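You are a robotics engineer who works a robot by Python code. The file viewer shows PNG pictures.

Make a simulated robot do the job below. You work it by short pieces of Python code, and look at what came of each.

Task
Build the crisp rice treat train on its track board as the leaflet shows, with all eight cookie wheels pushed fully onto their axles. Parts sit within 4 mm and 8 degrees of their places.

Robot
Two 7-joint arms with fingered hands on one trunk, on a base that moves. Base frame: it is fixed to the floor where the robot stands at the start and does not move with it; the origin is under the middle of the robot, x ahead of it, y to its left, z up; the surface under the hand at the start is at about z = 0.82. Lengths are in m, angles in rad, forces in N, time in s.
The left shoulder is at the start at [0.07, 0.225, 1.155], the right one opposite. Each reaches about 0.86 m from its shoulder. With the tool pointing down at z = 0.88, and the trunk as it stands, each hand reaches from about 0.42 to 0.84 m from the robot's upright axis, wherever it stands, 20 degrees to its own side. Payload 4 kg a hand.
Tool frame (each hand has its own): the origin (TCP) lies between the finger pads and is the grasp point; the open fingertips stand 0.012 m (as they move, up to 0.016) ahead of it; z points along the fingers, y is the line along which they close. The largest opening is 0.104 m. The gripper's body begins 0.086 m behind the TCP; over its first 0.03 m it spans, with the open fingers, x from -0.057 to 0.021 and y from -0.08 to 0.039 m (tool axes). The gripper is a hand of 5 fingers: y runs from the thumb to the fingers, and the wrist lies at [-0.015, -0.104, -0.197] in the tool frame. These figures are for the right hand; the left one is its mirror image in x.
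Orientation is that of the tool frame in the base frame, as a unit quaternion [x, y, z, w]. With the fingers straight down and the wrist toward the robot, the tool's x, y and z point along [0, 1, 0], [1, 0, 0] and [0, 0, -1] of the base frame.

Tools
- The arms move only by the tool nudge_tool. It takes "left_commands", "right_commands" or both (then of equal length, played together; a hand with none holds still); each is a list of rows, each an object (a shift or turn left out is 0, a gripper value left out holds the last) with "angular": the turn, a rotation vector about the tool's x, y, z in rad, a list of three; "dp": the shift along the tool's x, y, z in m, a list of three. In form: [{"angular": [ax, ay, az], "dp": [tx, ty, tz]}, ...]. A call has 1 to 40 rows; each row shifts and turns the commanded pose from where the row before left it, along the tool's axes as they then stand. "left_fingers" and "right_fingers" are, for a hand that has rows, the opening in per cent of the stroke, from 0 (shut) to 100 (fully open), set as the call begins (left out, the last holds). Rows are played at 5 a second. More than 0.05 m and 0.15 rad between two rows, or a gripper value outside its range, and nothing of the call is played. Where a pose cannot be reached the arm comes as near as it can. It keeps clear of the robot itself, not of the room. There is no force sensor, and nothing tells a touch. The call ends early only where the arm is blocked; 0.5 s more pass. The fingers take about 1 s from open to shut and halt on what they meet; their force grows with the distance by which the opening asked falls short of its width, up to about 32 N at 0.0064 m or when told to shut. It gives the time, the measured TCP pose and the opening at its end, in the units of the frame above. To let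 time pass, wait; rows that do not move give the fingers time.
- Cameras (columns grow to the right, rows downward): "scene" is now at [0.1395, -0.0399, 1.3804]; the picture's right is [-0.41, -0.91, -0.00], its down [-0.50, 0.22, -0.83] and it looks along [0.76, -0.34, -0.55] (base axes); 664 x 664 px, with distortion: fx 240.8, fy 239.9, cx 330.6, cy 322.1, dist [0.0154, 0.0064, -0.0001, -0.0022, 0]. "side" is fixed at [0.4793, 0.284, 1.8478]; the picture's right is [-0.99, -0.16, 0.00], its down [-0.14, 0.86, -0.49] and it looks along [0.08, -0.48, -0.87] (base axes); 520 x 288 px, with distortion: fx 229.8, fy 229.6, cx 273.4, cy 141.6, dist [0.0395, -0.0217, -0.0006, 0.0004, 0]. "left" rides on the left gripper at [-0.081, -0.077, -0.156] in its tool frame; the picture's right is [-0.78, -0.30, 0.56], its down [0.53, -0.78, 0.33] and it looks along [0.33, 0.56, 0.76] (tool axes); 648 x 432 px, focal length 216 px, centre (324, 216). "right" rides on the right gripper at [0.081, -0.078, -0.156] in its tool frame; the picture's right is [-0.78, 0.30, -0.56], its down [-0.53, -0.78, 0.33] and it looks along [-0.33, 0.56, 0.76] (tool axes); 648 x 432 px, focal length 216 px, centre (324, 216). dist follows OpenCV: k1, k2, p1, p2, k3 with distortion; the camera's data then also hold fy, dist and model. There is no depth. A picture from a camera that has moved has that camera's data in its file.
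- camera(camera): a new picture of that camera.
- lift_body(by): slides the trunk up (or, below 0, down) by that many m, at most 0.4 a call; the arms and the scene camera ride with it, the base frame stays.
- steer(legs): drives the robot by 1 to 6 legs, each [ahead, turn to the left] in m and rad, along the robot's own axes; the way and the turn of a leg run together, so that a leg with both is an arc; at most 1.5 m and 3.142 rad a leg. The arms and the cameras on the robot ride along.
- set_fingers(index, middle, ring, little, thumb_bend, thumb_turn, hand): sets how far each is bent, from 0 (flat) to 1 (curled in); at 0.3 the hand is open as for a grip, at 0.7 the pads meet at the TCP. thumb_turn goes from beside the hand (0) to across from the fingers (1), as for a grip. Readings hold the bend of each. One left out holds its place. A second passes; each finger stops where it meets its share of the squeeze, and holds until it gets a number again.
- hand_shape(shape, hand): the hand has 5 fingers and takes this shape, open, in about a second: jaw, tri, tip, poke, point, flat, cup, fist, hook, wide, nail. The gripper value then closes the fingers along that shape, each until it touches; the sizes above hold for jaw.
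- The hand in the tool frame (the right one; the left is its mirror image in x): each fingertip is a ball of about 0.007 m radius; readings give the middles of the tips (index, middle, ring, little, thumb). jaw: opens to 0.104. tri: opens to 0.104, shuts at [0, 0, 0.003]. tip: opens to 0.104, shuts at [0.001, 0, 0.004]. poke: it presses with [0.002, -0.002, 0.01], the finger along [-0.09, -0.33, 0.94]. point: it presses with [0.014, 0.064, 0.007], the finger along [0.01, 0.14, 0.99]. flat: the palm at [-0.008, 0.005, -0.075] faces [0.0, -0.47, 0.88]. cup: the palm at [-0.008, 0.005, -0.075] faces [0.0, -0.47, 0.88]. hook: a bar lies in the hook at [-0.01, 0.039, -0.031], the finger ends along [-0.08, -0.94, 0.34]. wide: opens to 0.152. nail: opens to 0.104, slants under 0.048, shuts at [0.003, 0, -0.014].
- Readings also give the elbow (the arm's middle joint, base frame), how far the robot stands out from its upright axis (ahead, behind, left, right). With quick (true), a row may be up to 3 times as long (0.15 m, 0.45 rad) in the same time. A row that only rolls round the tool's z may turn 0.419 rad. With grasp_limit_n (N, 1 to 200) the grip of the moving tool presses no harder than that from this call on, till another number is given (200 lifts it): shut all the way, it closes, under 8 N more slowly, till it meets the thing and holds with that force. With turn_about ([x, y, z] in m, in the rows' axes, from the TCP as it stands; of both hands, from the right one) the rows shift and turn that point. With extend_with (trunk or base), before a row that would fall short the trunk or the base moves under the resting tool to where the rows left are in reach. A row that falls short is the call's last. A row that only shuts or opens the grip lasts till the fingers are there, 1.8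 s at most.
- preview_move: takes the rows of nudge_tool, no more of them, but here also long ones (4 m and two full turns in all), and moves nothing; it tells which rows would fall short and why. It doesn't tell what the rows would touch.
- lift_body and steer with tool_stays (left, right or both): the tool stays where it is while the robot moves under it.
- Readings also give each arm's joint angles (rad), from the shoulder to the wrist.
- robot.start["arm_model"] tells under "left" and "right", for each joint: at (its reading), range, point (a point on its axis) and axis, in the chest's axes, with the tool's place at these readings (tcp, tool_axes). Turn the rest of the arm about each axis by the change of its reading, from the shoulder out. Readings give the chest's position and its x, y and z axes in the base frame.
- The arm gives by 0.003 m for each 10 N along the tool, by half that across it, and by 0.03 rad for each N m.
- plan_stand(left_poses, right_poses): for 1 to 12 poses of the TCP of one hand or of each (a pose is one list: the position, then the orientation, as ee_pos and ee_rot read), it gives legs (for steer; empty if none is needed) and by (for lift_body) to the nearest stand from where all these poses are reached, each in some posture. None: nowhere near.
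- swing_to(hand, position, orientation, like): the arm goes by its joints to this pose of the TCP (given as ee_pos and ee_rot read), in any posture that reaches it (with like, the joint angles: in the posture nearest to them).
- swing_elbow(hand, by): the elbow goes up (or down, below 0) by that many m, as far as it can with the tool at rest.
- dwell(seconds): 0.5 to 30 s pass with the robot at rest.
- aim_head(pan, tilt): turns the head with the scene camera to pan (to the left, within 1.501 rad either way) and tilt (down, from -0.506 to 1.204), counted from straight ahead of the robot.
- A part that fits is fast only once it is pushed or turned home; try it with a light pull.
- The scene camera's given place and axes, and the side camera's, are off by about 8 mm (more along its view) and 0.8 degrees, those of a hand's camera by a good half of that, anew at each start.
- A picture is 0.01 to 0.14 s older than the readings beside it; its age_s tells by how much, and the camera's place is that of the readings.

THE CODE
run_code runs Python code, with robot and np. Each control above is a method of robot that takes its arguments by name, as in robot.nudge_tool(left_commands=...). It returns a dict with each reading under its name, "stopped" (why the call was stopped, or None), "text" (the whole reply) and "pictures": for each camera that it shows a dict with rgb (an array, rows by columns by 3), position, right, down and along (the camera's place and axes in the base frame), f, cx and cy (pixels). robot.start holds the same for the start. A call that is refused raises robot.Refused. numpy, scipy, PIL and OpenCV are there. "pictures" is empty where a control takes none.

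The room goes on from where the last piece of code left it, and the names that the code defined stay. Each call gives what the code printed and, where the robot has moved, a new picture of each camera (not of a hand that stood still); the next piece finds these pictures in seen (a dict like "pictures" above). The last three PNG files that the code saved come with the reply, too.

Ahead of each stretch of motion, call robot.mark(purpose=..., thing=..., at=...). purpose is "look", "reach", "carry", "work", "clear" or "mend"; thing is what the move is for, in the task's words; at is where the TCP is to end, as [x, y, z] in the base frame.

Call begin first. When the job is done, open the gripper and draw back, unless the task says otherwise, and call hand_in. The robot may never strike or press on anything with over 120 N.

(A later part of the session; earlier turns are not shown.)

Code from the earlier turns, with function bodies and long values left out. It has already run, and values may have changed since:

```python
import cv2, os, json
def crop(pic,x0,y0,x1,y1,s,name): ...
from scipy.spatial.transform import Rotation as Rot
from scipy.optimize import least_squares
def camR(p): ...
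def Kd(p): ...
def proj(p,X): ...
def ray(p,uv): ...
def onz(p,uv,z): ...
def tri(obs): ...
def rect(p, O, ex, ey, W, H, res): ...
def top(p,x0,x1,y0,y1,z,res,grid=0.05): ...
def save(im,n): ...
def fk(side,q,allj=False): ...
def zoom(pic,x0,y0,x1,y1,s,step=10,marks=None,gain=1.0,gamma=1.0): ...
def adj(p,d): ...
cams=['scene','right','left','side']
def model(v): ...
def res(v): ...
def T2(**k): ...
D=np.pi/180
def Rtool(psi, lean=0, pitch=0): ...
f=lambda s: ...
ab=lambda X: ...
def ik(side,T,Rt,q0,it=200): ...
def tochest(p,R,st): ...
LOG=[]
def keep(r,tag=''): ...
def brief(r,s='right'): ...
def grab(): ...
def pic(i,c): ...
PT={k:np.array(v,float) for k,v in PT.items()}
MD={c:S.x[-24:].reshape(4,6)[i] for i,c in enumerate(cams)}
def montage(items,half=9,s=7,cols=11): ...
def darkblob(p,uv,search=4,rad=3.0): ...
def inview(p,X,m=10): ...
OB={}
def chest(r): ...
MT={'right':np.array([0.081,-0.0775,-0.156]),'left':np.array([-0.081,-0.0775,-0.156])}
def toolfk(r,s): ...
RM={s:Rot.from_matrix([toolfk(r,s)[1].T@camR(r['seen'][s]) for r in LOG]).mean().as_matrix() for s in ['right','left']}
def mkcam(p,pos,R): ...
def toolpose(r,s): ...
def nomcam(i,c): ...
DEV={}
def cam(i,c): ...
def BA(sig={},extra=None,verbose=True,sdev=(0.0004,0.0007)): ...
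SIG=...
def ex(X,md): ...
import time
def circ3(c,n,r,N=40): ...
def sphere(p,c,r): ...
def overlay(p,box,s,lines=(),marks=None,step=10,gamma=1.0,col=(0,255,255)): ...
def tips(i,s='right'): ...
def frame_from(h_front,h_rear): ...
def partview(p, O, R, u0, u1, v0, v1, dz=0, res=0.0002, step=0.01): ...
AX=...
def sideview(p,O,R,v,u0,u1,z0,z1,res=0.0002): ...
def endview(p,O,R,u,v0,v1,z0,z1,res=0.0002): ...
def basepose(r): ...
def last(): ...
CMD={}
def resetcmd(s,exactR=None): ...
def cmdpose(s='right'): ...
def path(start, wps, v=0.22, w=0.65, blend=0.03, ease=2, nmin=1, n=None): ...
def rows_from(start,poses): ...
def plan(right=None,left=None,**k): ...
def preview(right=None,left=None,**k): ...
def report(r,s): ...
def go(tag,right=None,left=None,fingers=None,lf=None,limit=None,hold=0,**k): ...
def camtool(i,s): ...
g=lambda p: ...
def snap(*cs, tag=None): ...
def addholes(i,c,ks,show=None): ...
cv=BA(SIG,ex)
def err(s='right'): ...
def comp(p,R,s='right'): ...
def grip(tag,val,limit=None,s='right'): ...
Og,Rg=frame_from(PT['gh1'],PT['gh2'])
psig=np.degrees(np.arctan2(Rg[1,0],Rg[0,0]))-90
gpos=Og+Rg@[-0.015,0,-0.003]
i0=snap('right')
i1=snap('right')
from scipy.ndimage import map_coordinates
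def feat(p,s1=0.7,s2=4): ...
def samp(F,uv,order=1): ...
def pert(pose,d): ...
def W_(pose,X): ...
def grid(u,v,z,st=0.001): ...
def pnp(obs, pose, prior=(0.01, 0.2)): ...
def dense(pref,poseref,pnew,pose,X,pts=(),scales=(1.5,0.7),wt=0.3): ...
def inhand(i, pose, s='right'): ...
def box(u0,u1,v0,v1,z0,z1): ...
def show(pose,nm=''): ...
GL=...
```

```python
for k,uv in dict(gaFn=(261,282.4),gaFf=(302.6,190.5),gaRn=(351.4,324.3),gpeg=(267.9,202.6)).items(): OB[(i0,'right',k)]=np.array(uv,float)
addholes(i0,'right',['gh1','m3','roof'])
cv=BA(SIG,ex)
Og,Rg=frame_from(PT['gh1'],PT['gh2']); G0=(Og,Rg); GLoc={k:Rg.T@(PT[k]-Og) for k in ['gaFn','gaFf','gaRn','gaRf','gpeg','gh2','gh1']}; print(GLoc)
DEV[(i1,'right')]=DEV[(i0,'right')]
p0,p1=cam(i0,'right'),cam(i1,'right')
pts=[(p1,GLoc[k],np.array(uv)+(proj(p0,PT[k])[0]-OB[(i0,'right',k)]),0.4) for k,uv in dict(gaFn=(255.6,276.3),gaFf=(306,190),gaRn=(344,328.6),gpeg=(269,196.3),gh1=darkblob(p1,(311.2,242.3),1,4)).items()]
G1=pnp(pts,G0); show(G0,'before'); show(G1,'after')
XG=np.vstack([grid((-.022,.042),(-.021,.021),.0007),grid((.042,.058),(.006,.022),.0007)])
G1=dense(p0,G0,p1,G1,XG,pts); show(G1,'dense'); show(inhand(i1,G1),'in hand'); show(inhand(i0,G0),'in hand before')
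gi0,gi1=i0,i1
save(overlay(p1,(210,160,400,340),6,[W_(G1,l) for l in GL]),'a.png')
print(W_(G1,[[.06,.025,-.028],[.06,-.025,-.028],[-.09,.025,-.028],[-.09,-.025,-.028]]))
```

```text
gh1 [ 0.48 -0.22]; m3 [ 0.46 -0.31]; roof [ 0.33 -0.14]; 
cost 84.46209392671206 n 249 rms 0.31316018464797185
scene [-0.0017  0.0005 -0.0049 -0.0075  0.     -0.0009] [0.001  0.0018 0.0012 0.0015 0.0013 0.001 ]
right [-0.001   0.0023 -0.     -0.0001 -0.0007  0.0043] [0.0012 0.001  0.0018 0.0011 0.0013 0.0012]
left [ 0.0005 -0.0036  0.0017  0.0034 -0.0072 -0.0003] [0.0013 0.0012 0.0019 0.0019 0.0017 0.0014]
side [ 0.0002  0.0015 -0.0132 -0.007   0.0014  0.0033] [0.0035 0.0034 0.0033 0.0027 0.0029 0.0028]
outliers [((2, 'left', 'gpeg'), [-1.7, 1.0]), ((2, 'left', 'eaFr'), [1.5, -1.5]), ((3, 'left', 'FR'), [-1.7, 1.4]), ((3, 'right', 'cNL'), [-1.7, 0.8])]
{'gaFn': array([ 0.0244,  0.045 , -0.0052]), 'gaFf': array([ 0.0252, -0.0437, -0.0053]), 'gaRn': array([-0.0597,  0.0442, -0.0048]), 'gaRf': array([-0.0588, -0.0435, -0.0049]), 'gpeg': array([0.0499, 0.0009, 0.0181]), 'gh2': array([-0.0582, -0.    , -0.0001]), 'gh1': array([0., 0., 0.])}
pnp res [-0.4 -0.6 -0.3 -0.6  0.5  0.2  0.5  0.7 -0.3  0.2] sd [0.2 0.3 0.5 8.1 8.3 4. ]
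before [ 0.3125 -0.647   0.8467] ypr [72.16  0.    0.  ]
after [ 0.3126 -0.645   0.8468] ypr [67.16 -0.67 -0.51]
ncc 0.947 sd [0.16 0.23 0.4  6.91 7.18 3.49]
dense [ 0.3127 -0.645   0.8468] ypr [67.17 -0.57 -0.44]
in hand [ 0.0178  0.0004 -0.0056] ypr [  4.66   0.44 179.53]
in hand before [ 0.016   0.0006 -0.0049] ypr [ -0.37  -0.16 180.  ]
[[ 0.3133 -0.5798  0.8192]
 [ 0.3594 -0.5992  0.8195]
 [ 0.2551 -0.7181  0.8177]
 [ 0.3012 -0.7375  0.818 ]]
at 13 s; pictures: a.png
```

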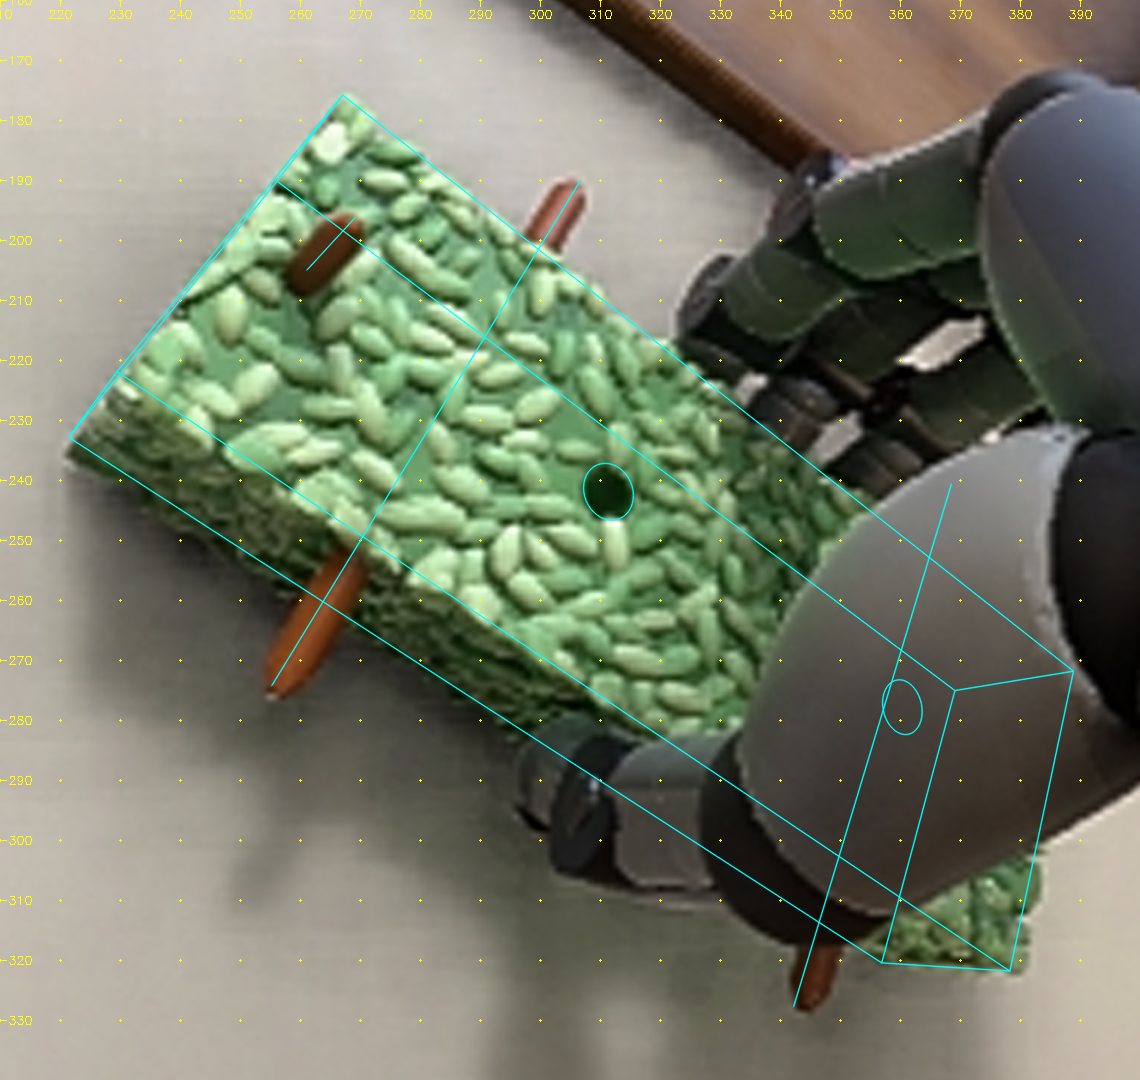

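```python
c,Rc=cmdpose()
robot.mark(purpose='carry',thing='green wagon chassis',at=[0.613,-0.06,0.858])
r=go('g_lift',right=[(c+[0,0,.14],Rc)],v=0.18); i2=snap('right')
def track_part(i,iref,poseref,ih,X,pts=()):
    p=cam(i,'right'); T,R=toolpose(LOG[i],'right'); d=DEV.get((i,'right')); assert d is None
    pose=(T+R@ih[0],R@ih[1]); pose=dense(cam(iref,'right'),poseref,p,pose,X,[(p,)+tuple(q) for q in pts]); return inhand(i,pose)
IH1=inhand(gi1,G1)
IH2=track_part(i2,gi1,G1,IH1,XG); show(IH1,'was'); show(IH2,'lifted')
if np.linalg.norm(IH2[0]-IH1[0])<0.004:
    r=keep(robot.steer(legs=[[0,40.3*D]]),'turn3'); report(r,'right'); print(r['robot x, y, heading'],r['chest position'])
```

```text
g_lift right t 15.1 fk [ 0.3079 -0.6612  0.9822] fk-cmd [1.7 0.7 0.8] ee-cmd [1.6 0.8 1.3] rot fk [ 1.2  0.2 -0.3] ee [ 2.5 -1.7  2. ] w 0.0442 
   q [0.45, 2.218, -0.756, 2.335, 1.457, -0.459, 0.644] elbow [-0.0703, -0.6226, 1.3298] chest z 1.1543
ncc 0.946 sd [ 0.3   0.46  0.82 18.01 17.04  7.99]
was [ 0.0178  0.0004 -0.0056] ypr [  4.66   0.44 179.53]
lifted [ 0.017  -0.0011 -0.0051] ypr [  3.91   0.96 179.61]
turn3 right t 17.8 fk [ 0.5877 -0.3864  0.9816] fk-cmd [1.  1.3 0.2] ee-cmd [1.5 2.5 0.9] rot fk [-1.1  0.7 -1.2] ee [-0.6  1.9 -1.7] w 0.0448 
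   q [0.45, 2.217, -0.756, 2.335, 1.452, -0.461, 0.648] elbow [0.2791, -0.6026, 1.33] chest z 1.154
[0.0815, -0.1486, 0.418] [0.0789, -0.1489, 1.154]
at 18 s; pictures: scene, right, left, side
```

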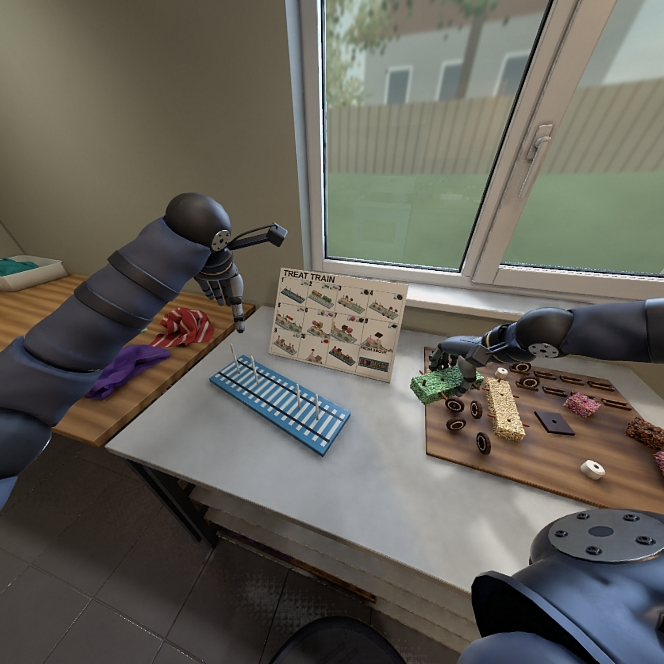

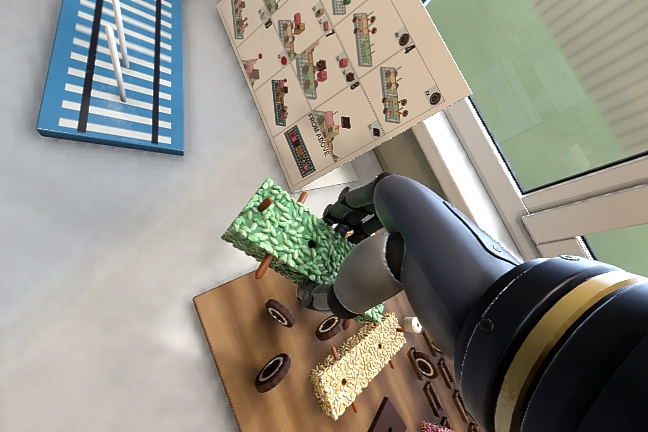

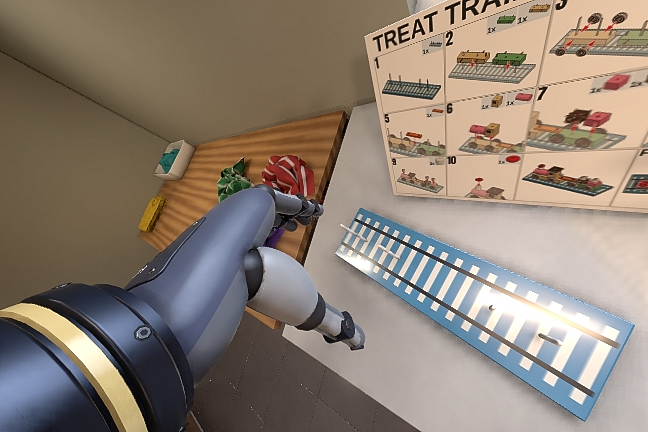

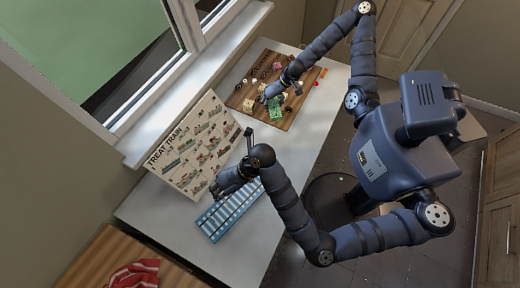

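```python
grab(); iT=len(LOG)-1; print(iT)
lBL,lBR,lTL,lTR=[PT[k] for k in('lBL','lBR','lTL','lTR')]
ex_=(lBR-lBL);Wl=np.linalg.norm(ex_);ex_/=Wl; ey_=(lBL+lBR-lTL-lTR)/2; ey_-=ex_*(ey_@ex_); Hl=np.linalg.norm(ey_); ey_/=Hl
LF=(lBL-ey_*Hl,ex_,ey_,Wl,Hl)
save(rect(cam(iT,'left'),*LF,0.0003),'a.png')
save(rect(cam(iT,'right'),*LF,0.0003),'b.png')
def trackframe():
    u=PT['b0']-PT['b3'];u[2]=0;u/=np.linalg.norm(u); return (PT['FL']+PT['FR']+PT['NL']+PT['NR'])/4,np.stack([u,np.cross([0,0,1],u),[0,0,1]],1)
TK=trackframe(); show(TK,'track')
save(np.vstack([partview(cam(iT,c),*TK,-.22,.22,-.075,.075,res=0.0003) for c in('left','right')]),'c.png')
```

```text
11
track [0.6715 0.0281 0.8325] ypr [56.56  0.    0.  ]
at 18 s; pictures: a.png, b.png, c.png
```

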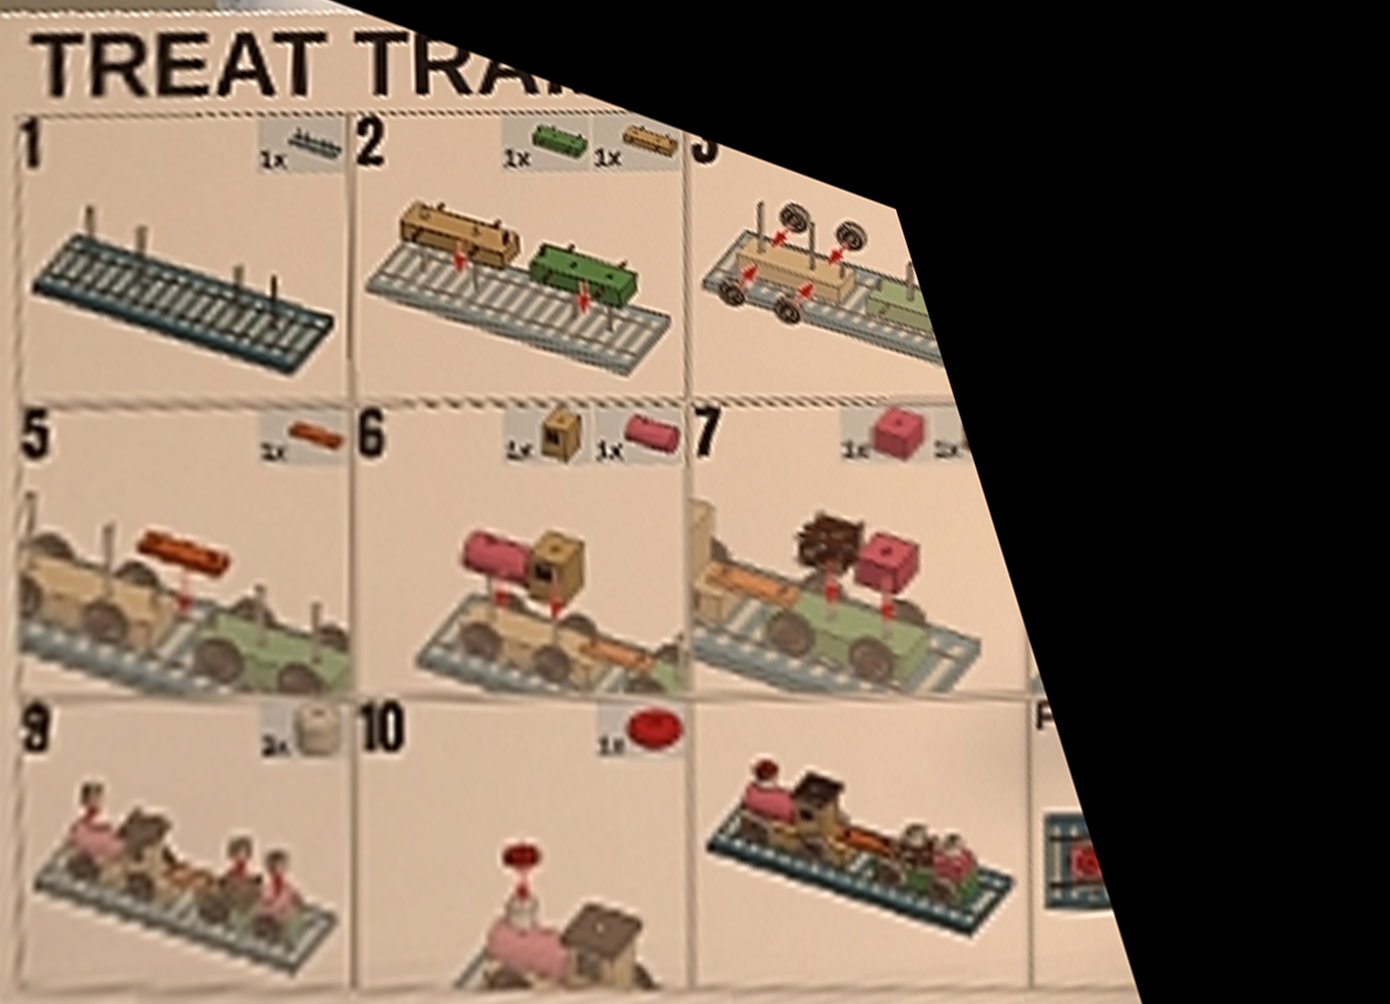

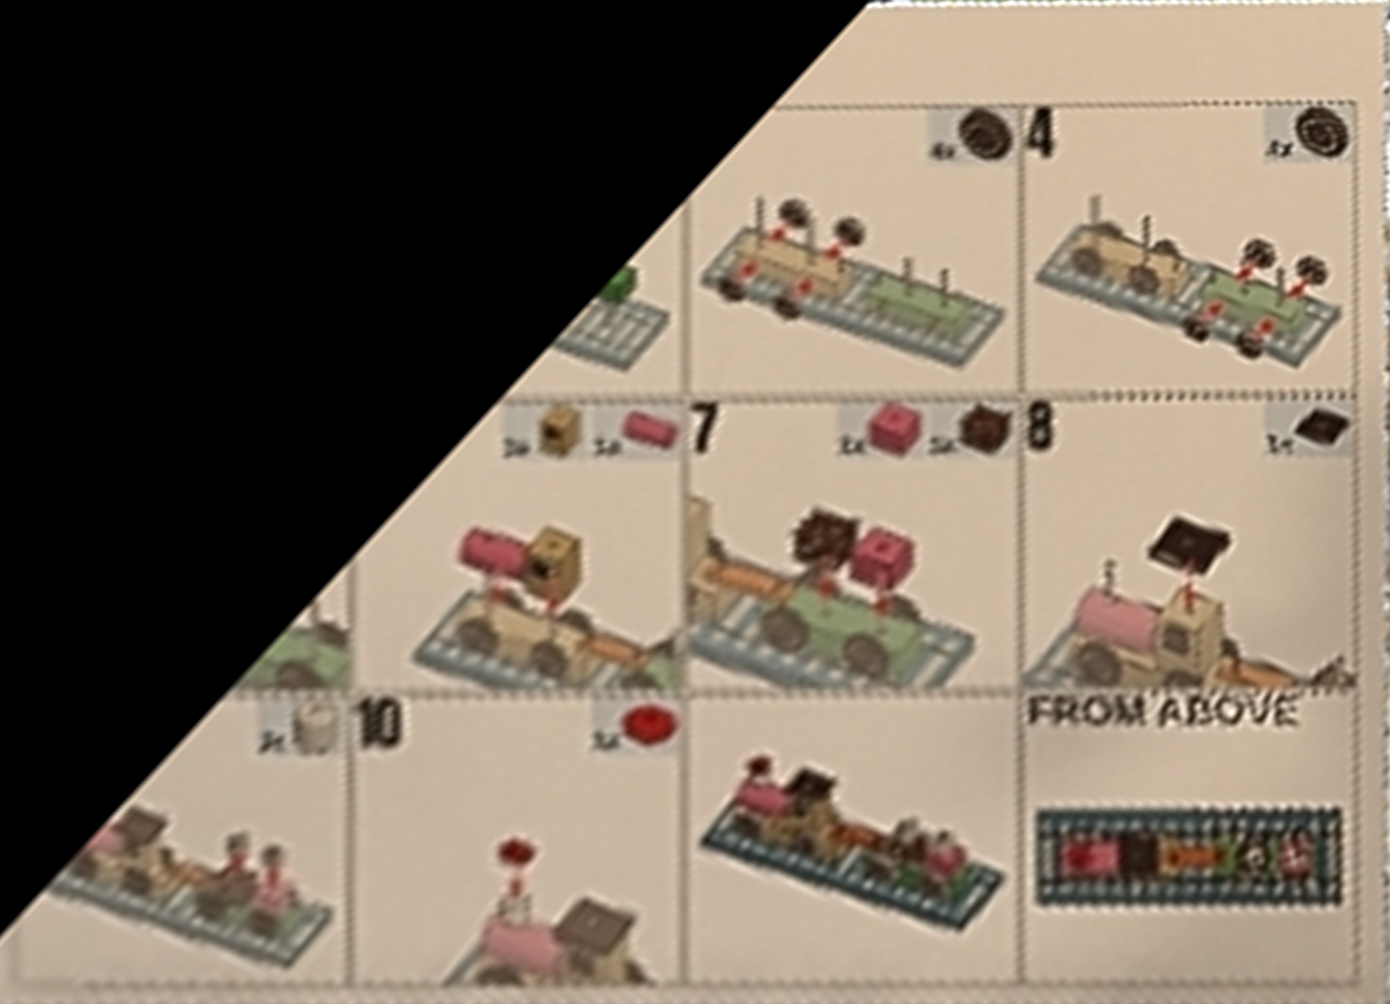

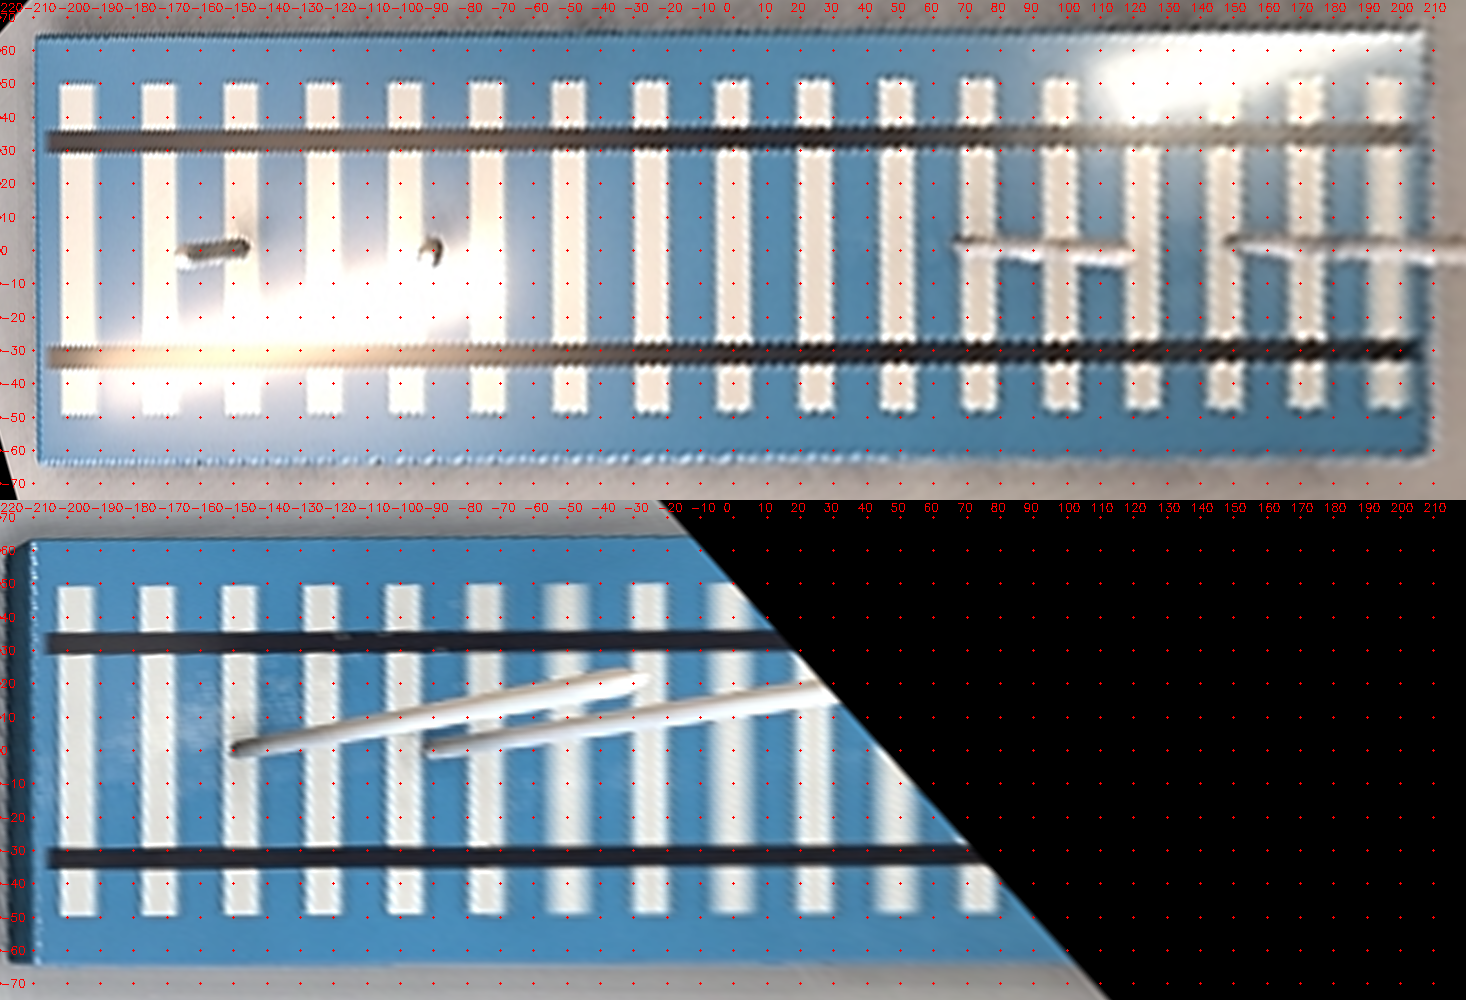

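```python
PITCH=0.42/17
def track_edges():
    E=[]
    for k in range(-8,9):
        u=k*PITCH
        for v in [-.046,-.040,-.024,-.016,-.008,.008,.016,.024,.040,.046]:
            for s in(-1,1): E.append(([u+s*.005,v,0],[0,1,0],[s,0,0],0,0))
        for s in(-1,1):
            E.append(([u,s*.05,0],[1,0,0],[0,s,0],0,1))
            for s2 in(-1,1):
                for du in(0,PITCH/2):
                    if u+du<0.2: E.append(([u+du,s*.032+s2*.003,0],[1,0,0],[0,-s2,0],2,2))
    return [np.array([e[j] for e in E]) for j in range(5)]
TE=track_edges()   # point, tangent, direction bright->dark, channel, class
HANDMASK={'right':np.array([(280,345),(280,290),(315,270),(318,180),(380,165),(440,190),(520,250),(648,265),(648,432),(440,432),(400,300),(340,335)]),}
HANDMASK['left']=np.c_[648-HANDMASK['right'][:,0],HANDMASK['right'][:,1]+5]
def edge_meas(p,pose,TE,rng,mask=None):
    X,Tn,Nn,ch,cl=TE; Xw=W_(pose,X); uv=proj(p,Xw)
    t=proj(p,Xw+1e-3*Tn@pose[1].T)-uv; t/=np.linalg.norm(t,axis=1,keepdims=True); n=np.c_[-t[:,1],t[:,0]]
    nn=proj(p,Xw+1e-3*Nn@pose[1].T)-uv; n*=np.sign((n*nn).sum(1))[:,None]
    h,w=p['rgb'].shape[:2]; ok=(uv[:,0]>5)&(uv[:,0]<w-6)&(uv[:,1]>5)&(uv[:,1]<h-6)&(((Xw-p['position'])@camR(p))[:,2]>0.03)
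    if mask is not None:
        ii=np.clip(np.round(uv).astype(int),0,[w-1,h-1]); ok&=mask[ii[:,1],ii[:,0]]==0
    s=np.arange(-rng-.75,rng+.751,0.25); off=np.zeros(len(X)); st=np.zeros(len(X)); im=p['rgb'].astype(np.float32)
    for c in np.unique(ch):
        m=(ch==c)&ok
        if not m.any(): continue
        F=cv2.GaussianBlur(im[...,c] if c<3 else im.mean(2),(0,0),0.6)
        Q=uv[m,None,None]+s[None,:,None,None]*n[m,None,None]+np.array([-1,0,1])[None,None,:,None]*t[m,None,None]
        pr=map_coordinates(F,[Q[...,1],Q[...,0]],order=3,mode='nearest').mean(2); g=-(pr[:,4:]-pr[:,:-4]); sg=s[2:-2]
        j=g[:,1:-1].argmax(1)+1; a=np.arange(len(j)); g0,g1,g2=g[a,j-1],g[a,j],g[a,j+1]
        off[m]=sg[j]+0.25*np.clip(0.5*(g0-g2)/(g0-2*g1+g2-1e-6),-1,1); st[m]=g1*((g1>=g0)&(g1>=g2))
    return uv+off[:,None]*n,n,st*ok
def polymask(p,polys):
    m=np.zeros(p['rgb'].shape[:2],np.uint8)
    for P_ in polys: cv2.fillPoly(m,[np.round(P_).astype(np.int32)],1)
    return m
def hullmask(p,X): return cv2.convexHull(np.clip(proj(p,X),-2000,2000).astype(np.float32)).reshape(-1,2)
def fit_track(i,c,pose,occ=(),prior=(0.004,0.004,0.002,0.003,0.003,0.01),rngs=(3,1.5,1.2),verbose=True,pp=None):
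    p=cam(i,c); mask=polymask(p,([HANDMASK[c]] if c in HANDMASK else [])+[hullmask(p,X) for X in occ]); pose0=pose; x=np.zeros(9)
    for rng in rngs:
        q,n,st=edge_meas(p,pose,TE,rng,mask); m=st>12
        def f(d):
            e=((proj(p,W_(pert(pose0,d[:6]),TE[0][m]))-q[m])*n[m]).sum(1)+d[6:][TE[4][m]]
            e=e/0.35; return np.r_[np.sign(e)*np.sqrt(np.log1p(e*e)),d[:6]/np.array(prior),d[6:]/0.5]
        s=least_squares(f,x,x_scale=[.001]*6+[1]*3); x=s.x; pose=pert(pose0,x[:6])
    e=((proj(p,W_(pose,TE[0][m]))-q[m])*n[m]).sum(1)+x[6:][TE[4][m]]
    if verbose: print('track',i,c,'n',m.sum(),'mad %.2f'%np.median(np.abs(e)),'d mm/mrad',np.round(x[:6]*1e3,1),'bias',np.round(x[6:],2),'sd',np.round(np.sqrt(np.diag(np.linalg.inv(s.jac.T@s.jac)))[:6]*1e3,1))
    return pose
for v in [(0,'left'),(0,'right'),(0,'scene'),(3,'left'),(3,'scene'),(iT,'left'),(iT,'right'),(iT,'scene')]:
    q=fit_track(*v,TK,prior=(.004,.004,.004,.01,.01,.01),rngs=(2,1.5,1.2) if v[1]!='scene' else (1.2,1,1))
```

```text
track 0 left n 333 mad 0.12 d mm/mrad [ 1.5  0.3 -1.2 -9.9  6.   2.4] bias [ 0.09 -0.17 -0.18] sd [0.1 0.1 0.3 5.3 2.9 0.9]
track 0 right n 273 mad 0.12 d mm/mrad [-1.   0.6  1.5 -7.2 11.5 -0.3] bias [ 0.2  -0.35 -0.05] sd [0.9 0.3 0.6 2.2 2.  1.3]
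track 0 scene n 499 mad 0.09 d mm/mrad [  2.2  -1.3  -0.6 -11.    5.8  -2.5] bias [ 0.1  -0.2  -0.14] sd [0.4 0.5 0.7 2.9 2.  1.5]
track 3 left n 404 mad 0.12 d mm/mrad [-0.4 -0.4  1.8  3.8  9.   7.3] bias [ 0.11 -0.31 -0.14] sd [0.7 0.2 0.8 2.4 1.8 0.7]
track 3 scene n 332 mad 0.12 d mm/mrad [ -0.    0.5   2.3 -12.9  13.8  -4.6] bias [ 0.17 -0.45 -0.17] sd [0.6 0.4 0.7 2.4 2.1 1. ]
track 11 left n 474 mad 0.06 d mm/mrad [ 0.3  1.3 -2.3 -1.3  2.6  5.5] bias [ 0.07 -0.12 -0.17] sd [0.  0.1 0.1 3.7 1.  0.5]
track 11 right n 282 mad 0.12 d mm/mrad [-2.   0.4  0.9 -3.3 11.6  5.2] bias [ 0.13 -0.74 -0.21] sd [0.4 0.1 0.3 1.7 1.3 0.7]
track 11 scene n 503 mad 0.07 d mm/mrad [  1.7  -1.    0.4 -10.5   6.8  -1.6] bias [ 0.09 -0.21 -0.13] sd [0.5 0.4 0.7 2.9 2.  1.2]
at 18 s; pictures: none, as the robot has not moved
```

```python
TP=np.array([0.42/17,0.05,0.032,0.0])  # pitch, sleeper half length, rail offset, rail height
_k=np.round(TE[0][:,0]/PITCH*2)/2
TE0=[a.copy() for a in TE]
def tpoints(tp):
    X=TE0[0].copy(); X[:,0]+=_k*(tp[0]-PITCH); c=TE0[4]
    X[c==1,1]=np.sign(X[c==1,1])*tp[1]; X[c==2,1]+=np.sign(X[c==2,1])*(tp[2]-0.032); X[c==2,2]=tp[3]; return X
TOB={}
def add_track(i,c,pose,occ=()):
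    p=cam(i,c); mask=polymask(p,([HANDMASK[c]] if c in HANDMASK else [])+[hullmask(p,X) for X in occ])
    q,n,st=edge_meas(p,pose,TE,1.2 if c!='scene' else 1.0,mask); m=st>12; TOB[(i,c)]=(np.where(m)[0],q[m],n[m])
for v in [(0,'left'),(0,'right'),(0,'scene'),(3,'left'),(3,'scene'),(iT,'left'),(iT,'right'),(iT,'scene')]:
    add_track(*v,fit_track(*v,TK,prior=(.004,.004,.004,.01,.01,.01),rngs=(2,1.5,1.2) if v[1]!='scene' else (1.2,1,1),verbose=False))
SU=np.array([.150,.068,-.090,-.148]); SH=np.array([.119,.111,.098,.098]); TB=np.array([.1,-.25,-.15])
def tk_from(x): return np.array(x[:3]),Rot.from_euler('z',x[3]).as_matrix()
def BA(verbose=True,sdev=(0.0006,0.001)):
    global TK,TP,TB,SU,SH
    keys=[k for k in OB]; trk=['b0','b1','b2','b3','t0','t1','t2','t3']; pts=sorted({k[2] for k in keys}-set(trk)); views=sorted({k[:2] for k in keys}|set(TOB))
    NC={v:nomcam(*v) for v in views}; byv={v:[k for k in keys if k[:2]==v] for v in views}
    g0=np.r_[TK[0],np.arctan2(TK[1][1,0],TK[1][0,0]),TP,TB*1e-3,SU,SH]; o0=24;o1=o0+len(g0);o2=o1+6*len(views); pi={k:i for i,k in enumerate(pts+trk)}
    x0=np.r_[np.concatenate([MD[c] for c in cams]),g0,np.concatenate([DEV.get(v,np.zeros(6)) for v in views]),np.concatenate([PT[k] for k in pts])]
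    def allX(x):
        g=x[o0:o1]; tk=tk_from(g); b=np.c_[g[11:15],np.zeros((4,2))]; t=np.c_[g[11:15],np.zeros(4),g[15:19]]
        return np.vstack([x[o2:].reshape(-1,3),W_(tk,b),W_(tk,t)]),W_(tk,tpoints(g[4:8])),g
    def fv(x,j,X,XT,g,ret=False):
        v=views[j]; ci=cams.index(v[1]); d=x[o1+6*j:o1+6*j+6]; p=adj(adj(NC[v],x[6*ci:6*ci+6]),d); r=[]
        if byv[v]:
            e=proj(p,X[[pi[k[2]] for k in byv[v]]])-np.array([OB[k] for k in byv[v]])
            if ret: return dict(zip(byv[v],e))
            z=e/np.array([SIG.get(k[2],0.3) for k in byv[v]])[:,None]; nn=np.linalg.norm(z,axis=1,keepdims=True)+1e-9; r.append((z*np.sqrt(np.log1p(nn**2/4)*4)/nn).ravel())
        if ret: return {}
        if v in TOB:
            m,q,n=TOB[v]; e=(((proj(p,XT[m])-q)*n).sum(1)+1e3*g[8:11][TE0[4][m]])/0.3; r.append(0.45*np.sign(e)*np.sqrt(np.log1p(e*e)))
        r.append(d/np.repeat(sdev,3)/(1 if v[1] in('left','right') else (0.4 if v[1]=='scene' else 0.02)))
        return np.concatenate(r)
    def fg(x,X,g):
        r=[x[6*ci:6*ci+6]/(np.array([.004,.004,.008,.008,.008,.008])*(1 if c in('scene','side') else 0.55)) for ci,c in enumerate(cams)]
        r.append((x[o2:]-x0[o2:])/0.2); r.append((g-g0)/0.02); r.append([g[7]/0.001])
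        for gp in [['cNL','cFL','cNR'],['gh1','gh2'],['eh1','eh2'],['cp1','cp2'],['m1','m2','m3'],['t2','t3']]: r.append([(X[pi[k]][2]-X[pi[gp[0]]][2])/0.0004 for k in gp[1:]])
        return np.concatenate(r)
    def f(x):
        X,XT,g=allX(x); return [fv(x,j,X,XT,g) for j in range(len(views))]+[fg(x,X,g)]
    def jac(x):
        b=f(x); off=np.r_[0,np.cumsum([len(a) for a in b])]; J=np.zeros((off[-1],len(x))); h=1e-6
        for a in range(len(x)):
            y=x.copy();y[a]+=h; X,XT,g=allX(y)
            if a<o0: js=[j for j,v in enumerate(views) if v[1]==cams[a//6]]
            elif a<o1: js=range(len(views))
            elif a<o2: js=[(a-o1)//6]
            else: js=[j for j,v in enumerate(views) if (*v,pts[(a-o2)//3]) in OB]
            for j in js: J[off[j]:off[j+1],a]=(fv(y,j,X,XT,g)-b[j])/h
            J[off[-2]:,a]=(fg(y,X,g)-b[-1])/h
        return J
    s=least_squares(lambda x:np.concatenate(f(x)),x0,jac=jac,x_scale=0.003,max_nfev=15); x=s.x
    X,XT,g=allX(x); E={}
    for j in range(len(views)): E.update(fv(x,j,X,XT,g,True))
    cov=np.sqrt(np.diag(np.linalg.inv(s.jac.T@s.jac)))
    for ci,c in enumerate(cams): MD[c]=x[6*ci:6*ci+6]
    for j,v in enumerate(views): DEV[v]=x[o1+6*j:o1+6*j+6]
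    for k in pi: PT[k]=X[pi[k]]
    TK=tk_from(g);TP=g[4:8];TB=g[8:11]*1e3;SU=g[11:15];SH=g[15:19]; TE[0]=tpoints(TP)
    if verbose:
        print('cost %.1f'%s.cost,'n',len(keys))
        for ci,c in enumerate(cams): print(c,np.round(MD[c]*1e3,1),np.round(cov[6*ci:6*ci+6]*1e3,1))
        show(TK,'track');print('TP',np.round(TP*1e3,2),'TB',TB,'SU',np.round(SU*1e3,1),'SH',np.round(SH*1e3,1),'sd',np.round(cov[o0:o1]*1e3,1))
        print('outliers',[(k,np.round(e,1).tolist()) for k,e in E.items() if np.linalg.norm(e)>1.5])
        print({v:np.round(DEV[v]*1e3,1).tolist() for v in views if v[1]=='right'})
t0=time.time();BA();print(time.time()-t0)
def sticks(tk): return [W_(tk,[[u,0,0],[u,0,h]]) for u,h in zip(SU,SH)]
save(overlay(cam(iT,'right'),(90,0,150,110),10,sticks(TK)),'a.png')
save(overlay(cam(iT,'left'),(330,205,410,270),12,sticks(TK)),'b.png')
save(overlay(cam(iT,'left'),(475,290,575,355),12,sticks(TK)),'c.png')
```

```text
cost 141.6 n 249
scene [-1.5  1.2 -4.3 -7.6 -0.4 -1.2] [0.7 1.7 1.2 1.1 1.2 0.9]
right [-0.6  1.7  0.4 -1.3 -2.5  4.5] [1.2 0.9 1.7 1.1 1.3 1.3]
left [ 0.7 -3.5  2.4  3.8 -7.1  0.1] [1.2 1.1 1.7 1.5 1.1 1.3]
side [ -0.    1.5 -13.1  -7.4   1.4   3.5] [3.5 3.4 3.5 2.7 2.9 2.9]
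track [0.6718 0.0287 0.8328] ypr [56.75  0.    0.  ]
TP [24.54 49.55 32.38  0.07] TB [ 0.0933  0.0117 -0.1636] SU [ 149.5   68.4  -90.7 -148.1] SH [119.1 110.9  97.7  97.7] sd [1.  1.  2.2 1.5 0.  0.3 0.1 0.3 0.  0.1 0.  1.2 1.  0.6 0.6 2.  1.1 0.8 0.8]
outliers [((0, 'left', 't3'), [1.0, 1.2]), ((2, 'left', 'gpeg'), [-1.8, 0.9]), ((2, 'left', 'eaFr'), [1.5, -1.5]), ((3, 'left', 'FR'), [-1.5, 1.0]), ((3, 'right', 'cNL'), [-1.5, 1.0])]
{(0, 'right'): [0.1, -0.2, 0.5, 0.2, 0.1, 0.2], (1, 'right'): [0.3, -0.1, 0.0, -0.1, 0.3, 0.4], (2, 'right'): [-0.1, 0.1, -0.1, 0.1, -0.1, -0.1], (3, 'right'): [0.7, 0.5, -0.0, -0.2, 0.4, -0.5], (5, 'right'): [-0.8, 0.1, -0.4, -0.0, -0.8, -0.8], (8, 'right'): [-0.6, 0.5, -0.1, -0.2, -0.3, 0.2], (11, 'right'): [0.4, -0.8, 0.1, 0.2, 0.2, 0.8]}
9.828067302703857
at 18 s; pictures: a.png, b.png, c.png
```

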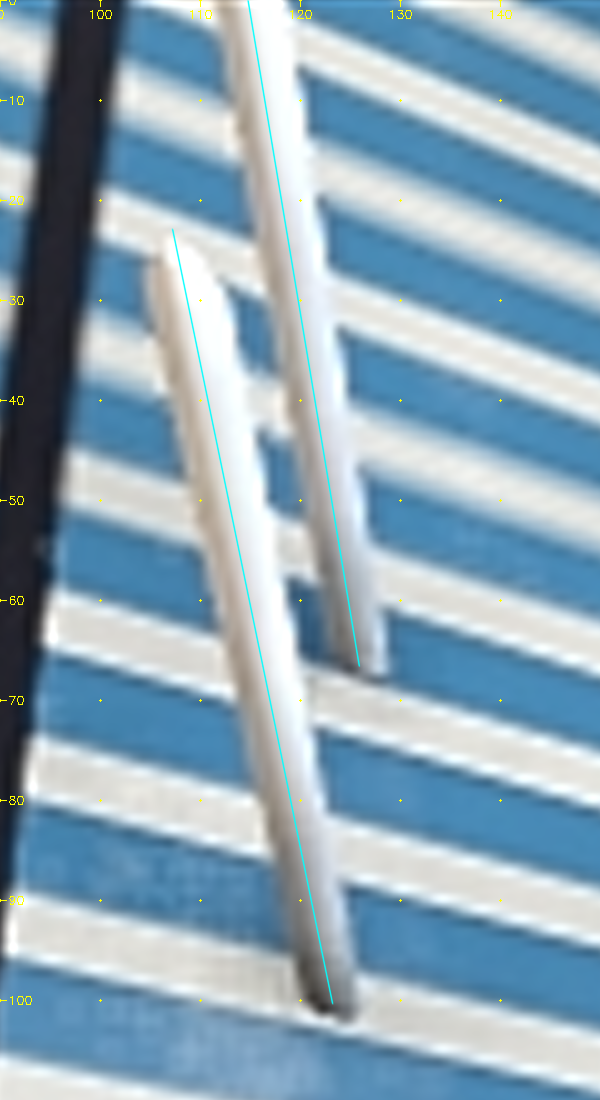

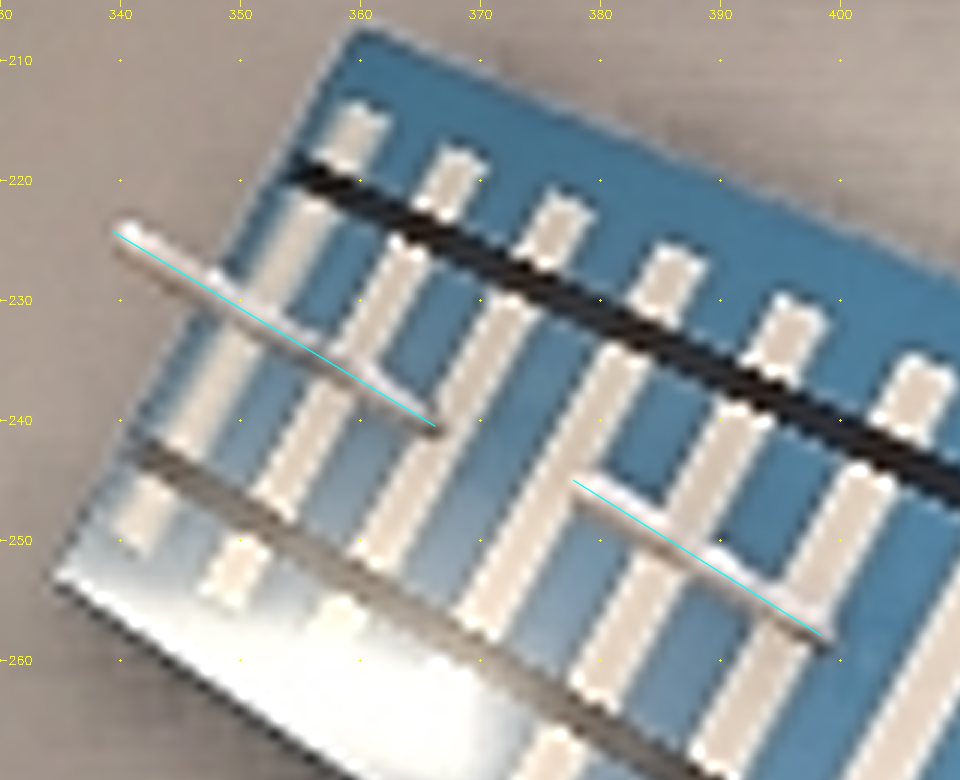

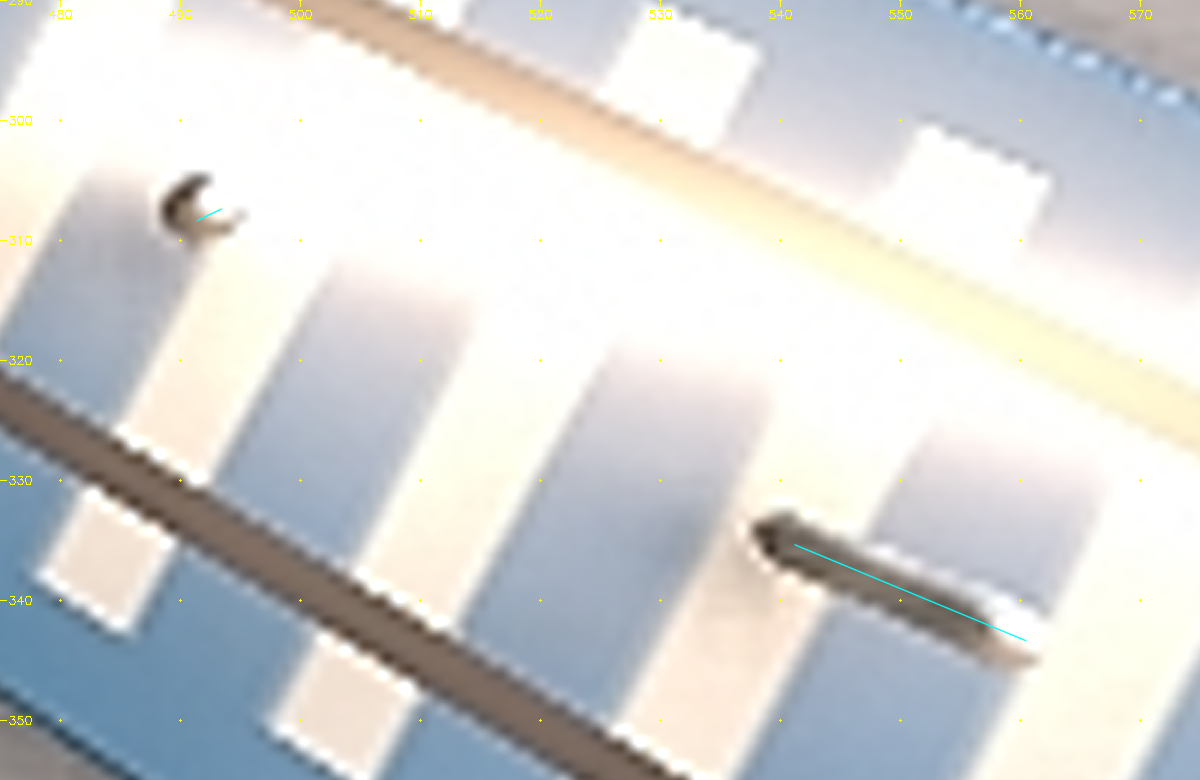

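```python
def vcam(s,T,R):
    return adj(mkcam(pic(iT,s),np.array(T)+R@MT[s],R@RM[s]),MD[s])
def stand(): b,Rb=basepose(last()); return [b[0],b[1],np.degrees(np.arctan2(Rb[1,0],Rb[0,0])),last()['chest position'][2]]
print(stand()); print('cloths',onz(cam(iT,'left'),[(290,175),(235,180),(345,112),(283,330)],0.80))
print(tri([(cam(iT,'left'),(290,172)),(cam(iT,'scene'),(185,325))]))
for T,ps,ln,pt in [([.61,.40,.90],-25,0,0),([.61,.40,.91],-35,0,15),([.63,.40,.93],-35,0,25),([.62,.39,.92],-40,0,20)]:
    R=Rtool(ps,ln,pt); v=vcam('left',T,R); Tc,Rt=tochest(T,R,stand()); q,e,el=ik('left',Tc,Rt,last()['left_joint angles'],100)
    tp=np.array([s_[1] for s_ in sticks(TK)]); uv=proj(v,tp); sc=1/np.linalg.norm(proj(v,tp+[0,0,.001])-uv,axis=1)
    print(T,ps,pt,'cam',v['position'],'\n ',np.round(uv).tolist(),np.round(proj(v,[s_[0] for s_ in sticks(TK)])).tolist(),np.round(sc,2),'\n ',np.round(q,2),round(e,4),'elbow z',el[2]+1.154)
```

```text
[np.float64(0.0789), np.float64(-0.1489), np.float64(23.696633121274875), 1.154]
cloths [[1.044  0.455  0.8   ]
 [1.1343 0.8126 0.8   ]
 [1.2186 0.2298 0.8   ]
 [0.5491 0.4116 0.8   ]]
(array([1.0791, 0.487 , 0.7829]), [array([-2.23, -0.33]), array([1.88, 1.16])])
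[0.61, 0.4, 0.9] -25 0 cam [0.5084 0.3563 1.055 ] 
  [[352.0, -22.0], [434.0, -90.0], [686.0, -308.0], [846.0, -459.0]] [[390.0, 73.0], [449.0, 30.0], [617.0, -94.0], [706.0, -160.0]] [0.82 0.64 0.28 0.18] 
  [ 1.2   0.57 -0.83  0.83  1.42 -1.25 -0.79] 0.0 elbow z 1.061852740511223
[0.61, 0.4, 0.91] -35 15 cam [0.4715 0.3962 1.0406] 
  [[346.0, 65.0], [398.0, 24.0], [523.0, -79.0], [580.0, -132.0]] [[384.0, 128.0], [426.0, 94.0], [529.0, 12.0], [575.0, -24.0]] [1.33 1.2  0.87 0.73] 
  [ 1.12  0.57 -0.62  0.74  1.62 -1.29 -1.15] 0.0 elbow z 1.0454085461465674
[0.63, 0.4, 0.93] -35 25 cam [0.4743 0.4082 1.0393] 
  [[377.0, 99.0], [428.0, 63.0], [551.0, -26.0], [605.0, -71.0]] [[412.0, 157.0], [456.0, 126.0], [562.0, 51.0], [609.0, 17.0]] [1.51 1.39 1.08 0.94] 
  [ 1.13  0.51 -0.48  0.62  1.67 -1.29 -1.28] 0.0 elbow z 1.0457921264858836
[0.62, 0.39, 0.92] -40 20 cam [0.4733 0.4053 1.0404] 
  [[346.0, 97.0], [391.0, 61.0], [495.0, -21.0], [537.0, -60.0]] [[383.0, 153.0], [421.0, 121.0], [508.0, 50.0], [545.0, 20.0]] [1.5  1.4  1.15 1.02] 
  [ 1.17  0.5  -0.56  0.6   1.66 -1.36 -1.31] 0.0 elbow z 1.054302395128313
at 18 s; pictures: none, as the robot has not moved
```

```python
for C,ps,ln,pt in [([.52,.37,1.03],-50,0,25),([.52,.37,1.03],-50,0,35),([.52,.37,1.03],-45,-15,35),([.52,.37,1.03],-40,-25,30),([.50,.38,1.02],-50,-10,35)]:
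    R=Rtool(ps,ln,pt); T=np.array(C)-R@MT['left']; v=vcam('left',T,R); Tc,Rt=tochest(T,R,stand()); q,e,el=ik('left',Tc,Rt,last()['left_joint angles'],100)
    tp=np.array([s_[1] for s_ in sticks(TK)]); uv=proj(v,tp); sc=1/np.linalg.norm(proj(v,tp+[0,0,.001])-uv,axis=1)
    print(T,ps,ln,pt,'index',T+R@[-.006,.058,.003],'thumb',T+R@[0,-.06,.003],'\n ',np.round(uv).tolist(),np.round(proj(v,[s_[0] for s_ in sticks(TK)])).tolist(),np.round(sc,2),'\n ',np.round(q,2),round(e,4),'elbow z',el[2]+1.154)
```

```text
[0.6696 0.3178 0.9214] -50 0 25 index [0.6996 0.2727 0.9432] thumb [0.6354 0.3584 0.8933] 
  [[330.0, 144.0], [376.0, 108.0], [468.0, 33.0], [502.0, 1.0]] [[374.0, 199.0], [412.0, 166.0], [489.0, 96.0], [518.0, 69.0]] [1.43 1.4  1.29 1.22] 
  [ 1.31  0.28 -0.53  0.23  1.67 -1.43 -1.55] 0.006 elbow z 1.1159199494368979
[0.6804 0.3049 0.9467] -50 0 35 index [0.7074 0.2633 0.9775] thumb [0.6499 0.3412 0.9098] 
  [[354.0, 176.0], [400.0, 144.0], [493.0, 77.0], [526.0, 49.0]] [[397.0, 233.0], [436.0, 200.0], [518.0, 134.0], [549.0, 110.0]] [1.51 1.49 1.43 1.39] 
  [ 1.27  0.29 -0.46  0.3   1.78 -1.43 -1.56] 0.0063 elbow z 1.1028664971517004
[0.6987 0.3324 0.9705] -45 -15 35 index [0.7238 0.2879 0.9987] thumb [0.6719 0.3727 0.9349] 
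  [[382.0, 155.0], [426.0, 108.0], [527.0, -4.0], [567.0, -55.0]] [[441.0, 203.0], [481.0, 159.0], [574.0, 54.0], [614.0, 10.0]] [1.44 1.37 1.21 1.13] 
  [ 1.22  0.34 -0.41  0.49  1.72 -1.28 -1.65] 0.0 elbow z 1.0620695249073742
[0.7045 0.3641 0.9769] -40 -25 30 index [0.7335 0.3182 0.9983] thumb [0.6747 0.4071 0.9474] 
  [[389.0, 110.0], [433.0, 43.0], [551.0, -141.0], [607.0, -240.0]] [[461.0, 151.0], [503.0, 91.0], [618.0, -72.0], [676.0, -154.0]] [1.34 1.21 0.92 0.8 ] 
  [ 1.16  0.43 -0.51  0.71  1.69 -1.09 -1.6 ] 0.0 elbow z 1.0472076872874658
[0.6705 0.3234 0.952 ] -50 -10 35 index [0.6935 0.2785 0.9813] thumb [0.6449 0.3638 0.9157] 
  [[354.0, 170.0], [394.0, 131.0], [475.0, 50.0], [505.0, 16.0]] [[405.0, 217.0], [440.0, 180.0], [513.0, 100.0], [541.0, 70.0]] [1.57 1.54 1.46 1.41] 
  [ 1.19  0.35 -0.41  0.47  1.75 -1.4  -1.64] 0.0 elbow z 1.055567027168088
at 18 s; pictures: none, as the robot has not moved
```

```python
RL=Rtool(-50,-5,35); TL_=np.array([.45,.40,1.03])-RL@MT['left']; print(TL_)
GC=np.array([0,0.0005,0,0,0,0.5*D])
IH3=track_part(iT,gi1,G1,IH1,XG) if (iT,'right') not in DEV else None
def tool_for(ih,target):  # tool pose that puts a held thing (pose ih in the tool) at target
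    R=target[1]@ih[1].T; return target[0]-R@ih[0],R
def tkpose(tk,u,v,z,yaw=0): return W_(tk,[u,v,z])[0],tk[1]@Rot.from_euler('z',yaw*D).as_matrix()
gh=tool_for(pert(IH2,GC),tkpose(TK,SU[2],0,SH[2]+.028+.014)); print(gh[0])
c,Rc=cmdpose(); cl,Rl=cmdpose('left')
wr=[(gh[0]+[0,-.06,.02],Rot.from_matrix([Rc,gh[1]]).mean([.15,.85]).as_matrix()),gh]
wl=[(np.array([.62,.27,1.07]),Rot.from_matrix([Rl,RL]).mean([.4,.6]).as_matrix()),(TL_,RL)]
r=preview(right=wr,left=wl)
```

```text
[0.6157 0.3394 0.954 ]
[ 0.6149 -0.0628  0.9677]
14 rows: every row is in reach
left fingertips at the last pose, as now bent (base frame): [[0.641, 0.296, 0.984], [0.655, 0.306, 0.985], [0.666, 0.318, 0.991], [0.668, 0.337, 1.006], [0.588, 0.377, 0.919]]
right fingertips at the last pose, as now bent (base frame): [[0.643, -0.07, 0.964], [0.635, -0.085, 0.964], [0.626, -0.098, 0.968], [0.617, -0.112, 0.981], [0.587, -0.044, 0.965]]
at 18 s; pictures: scene, side
```

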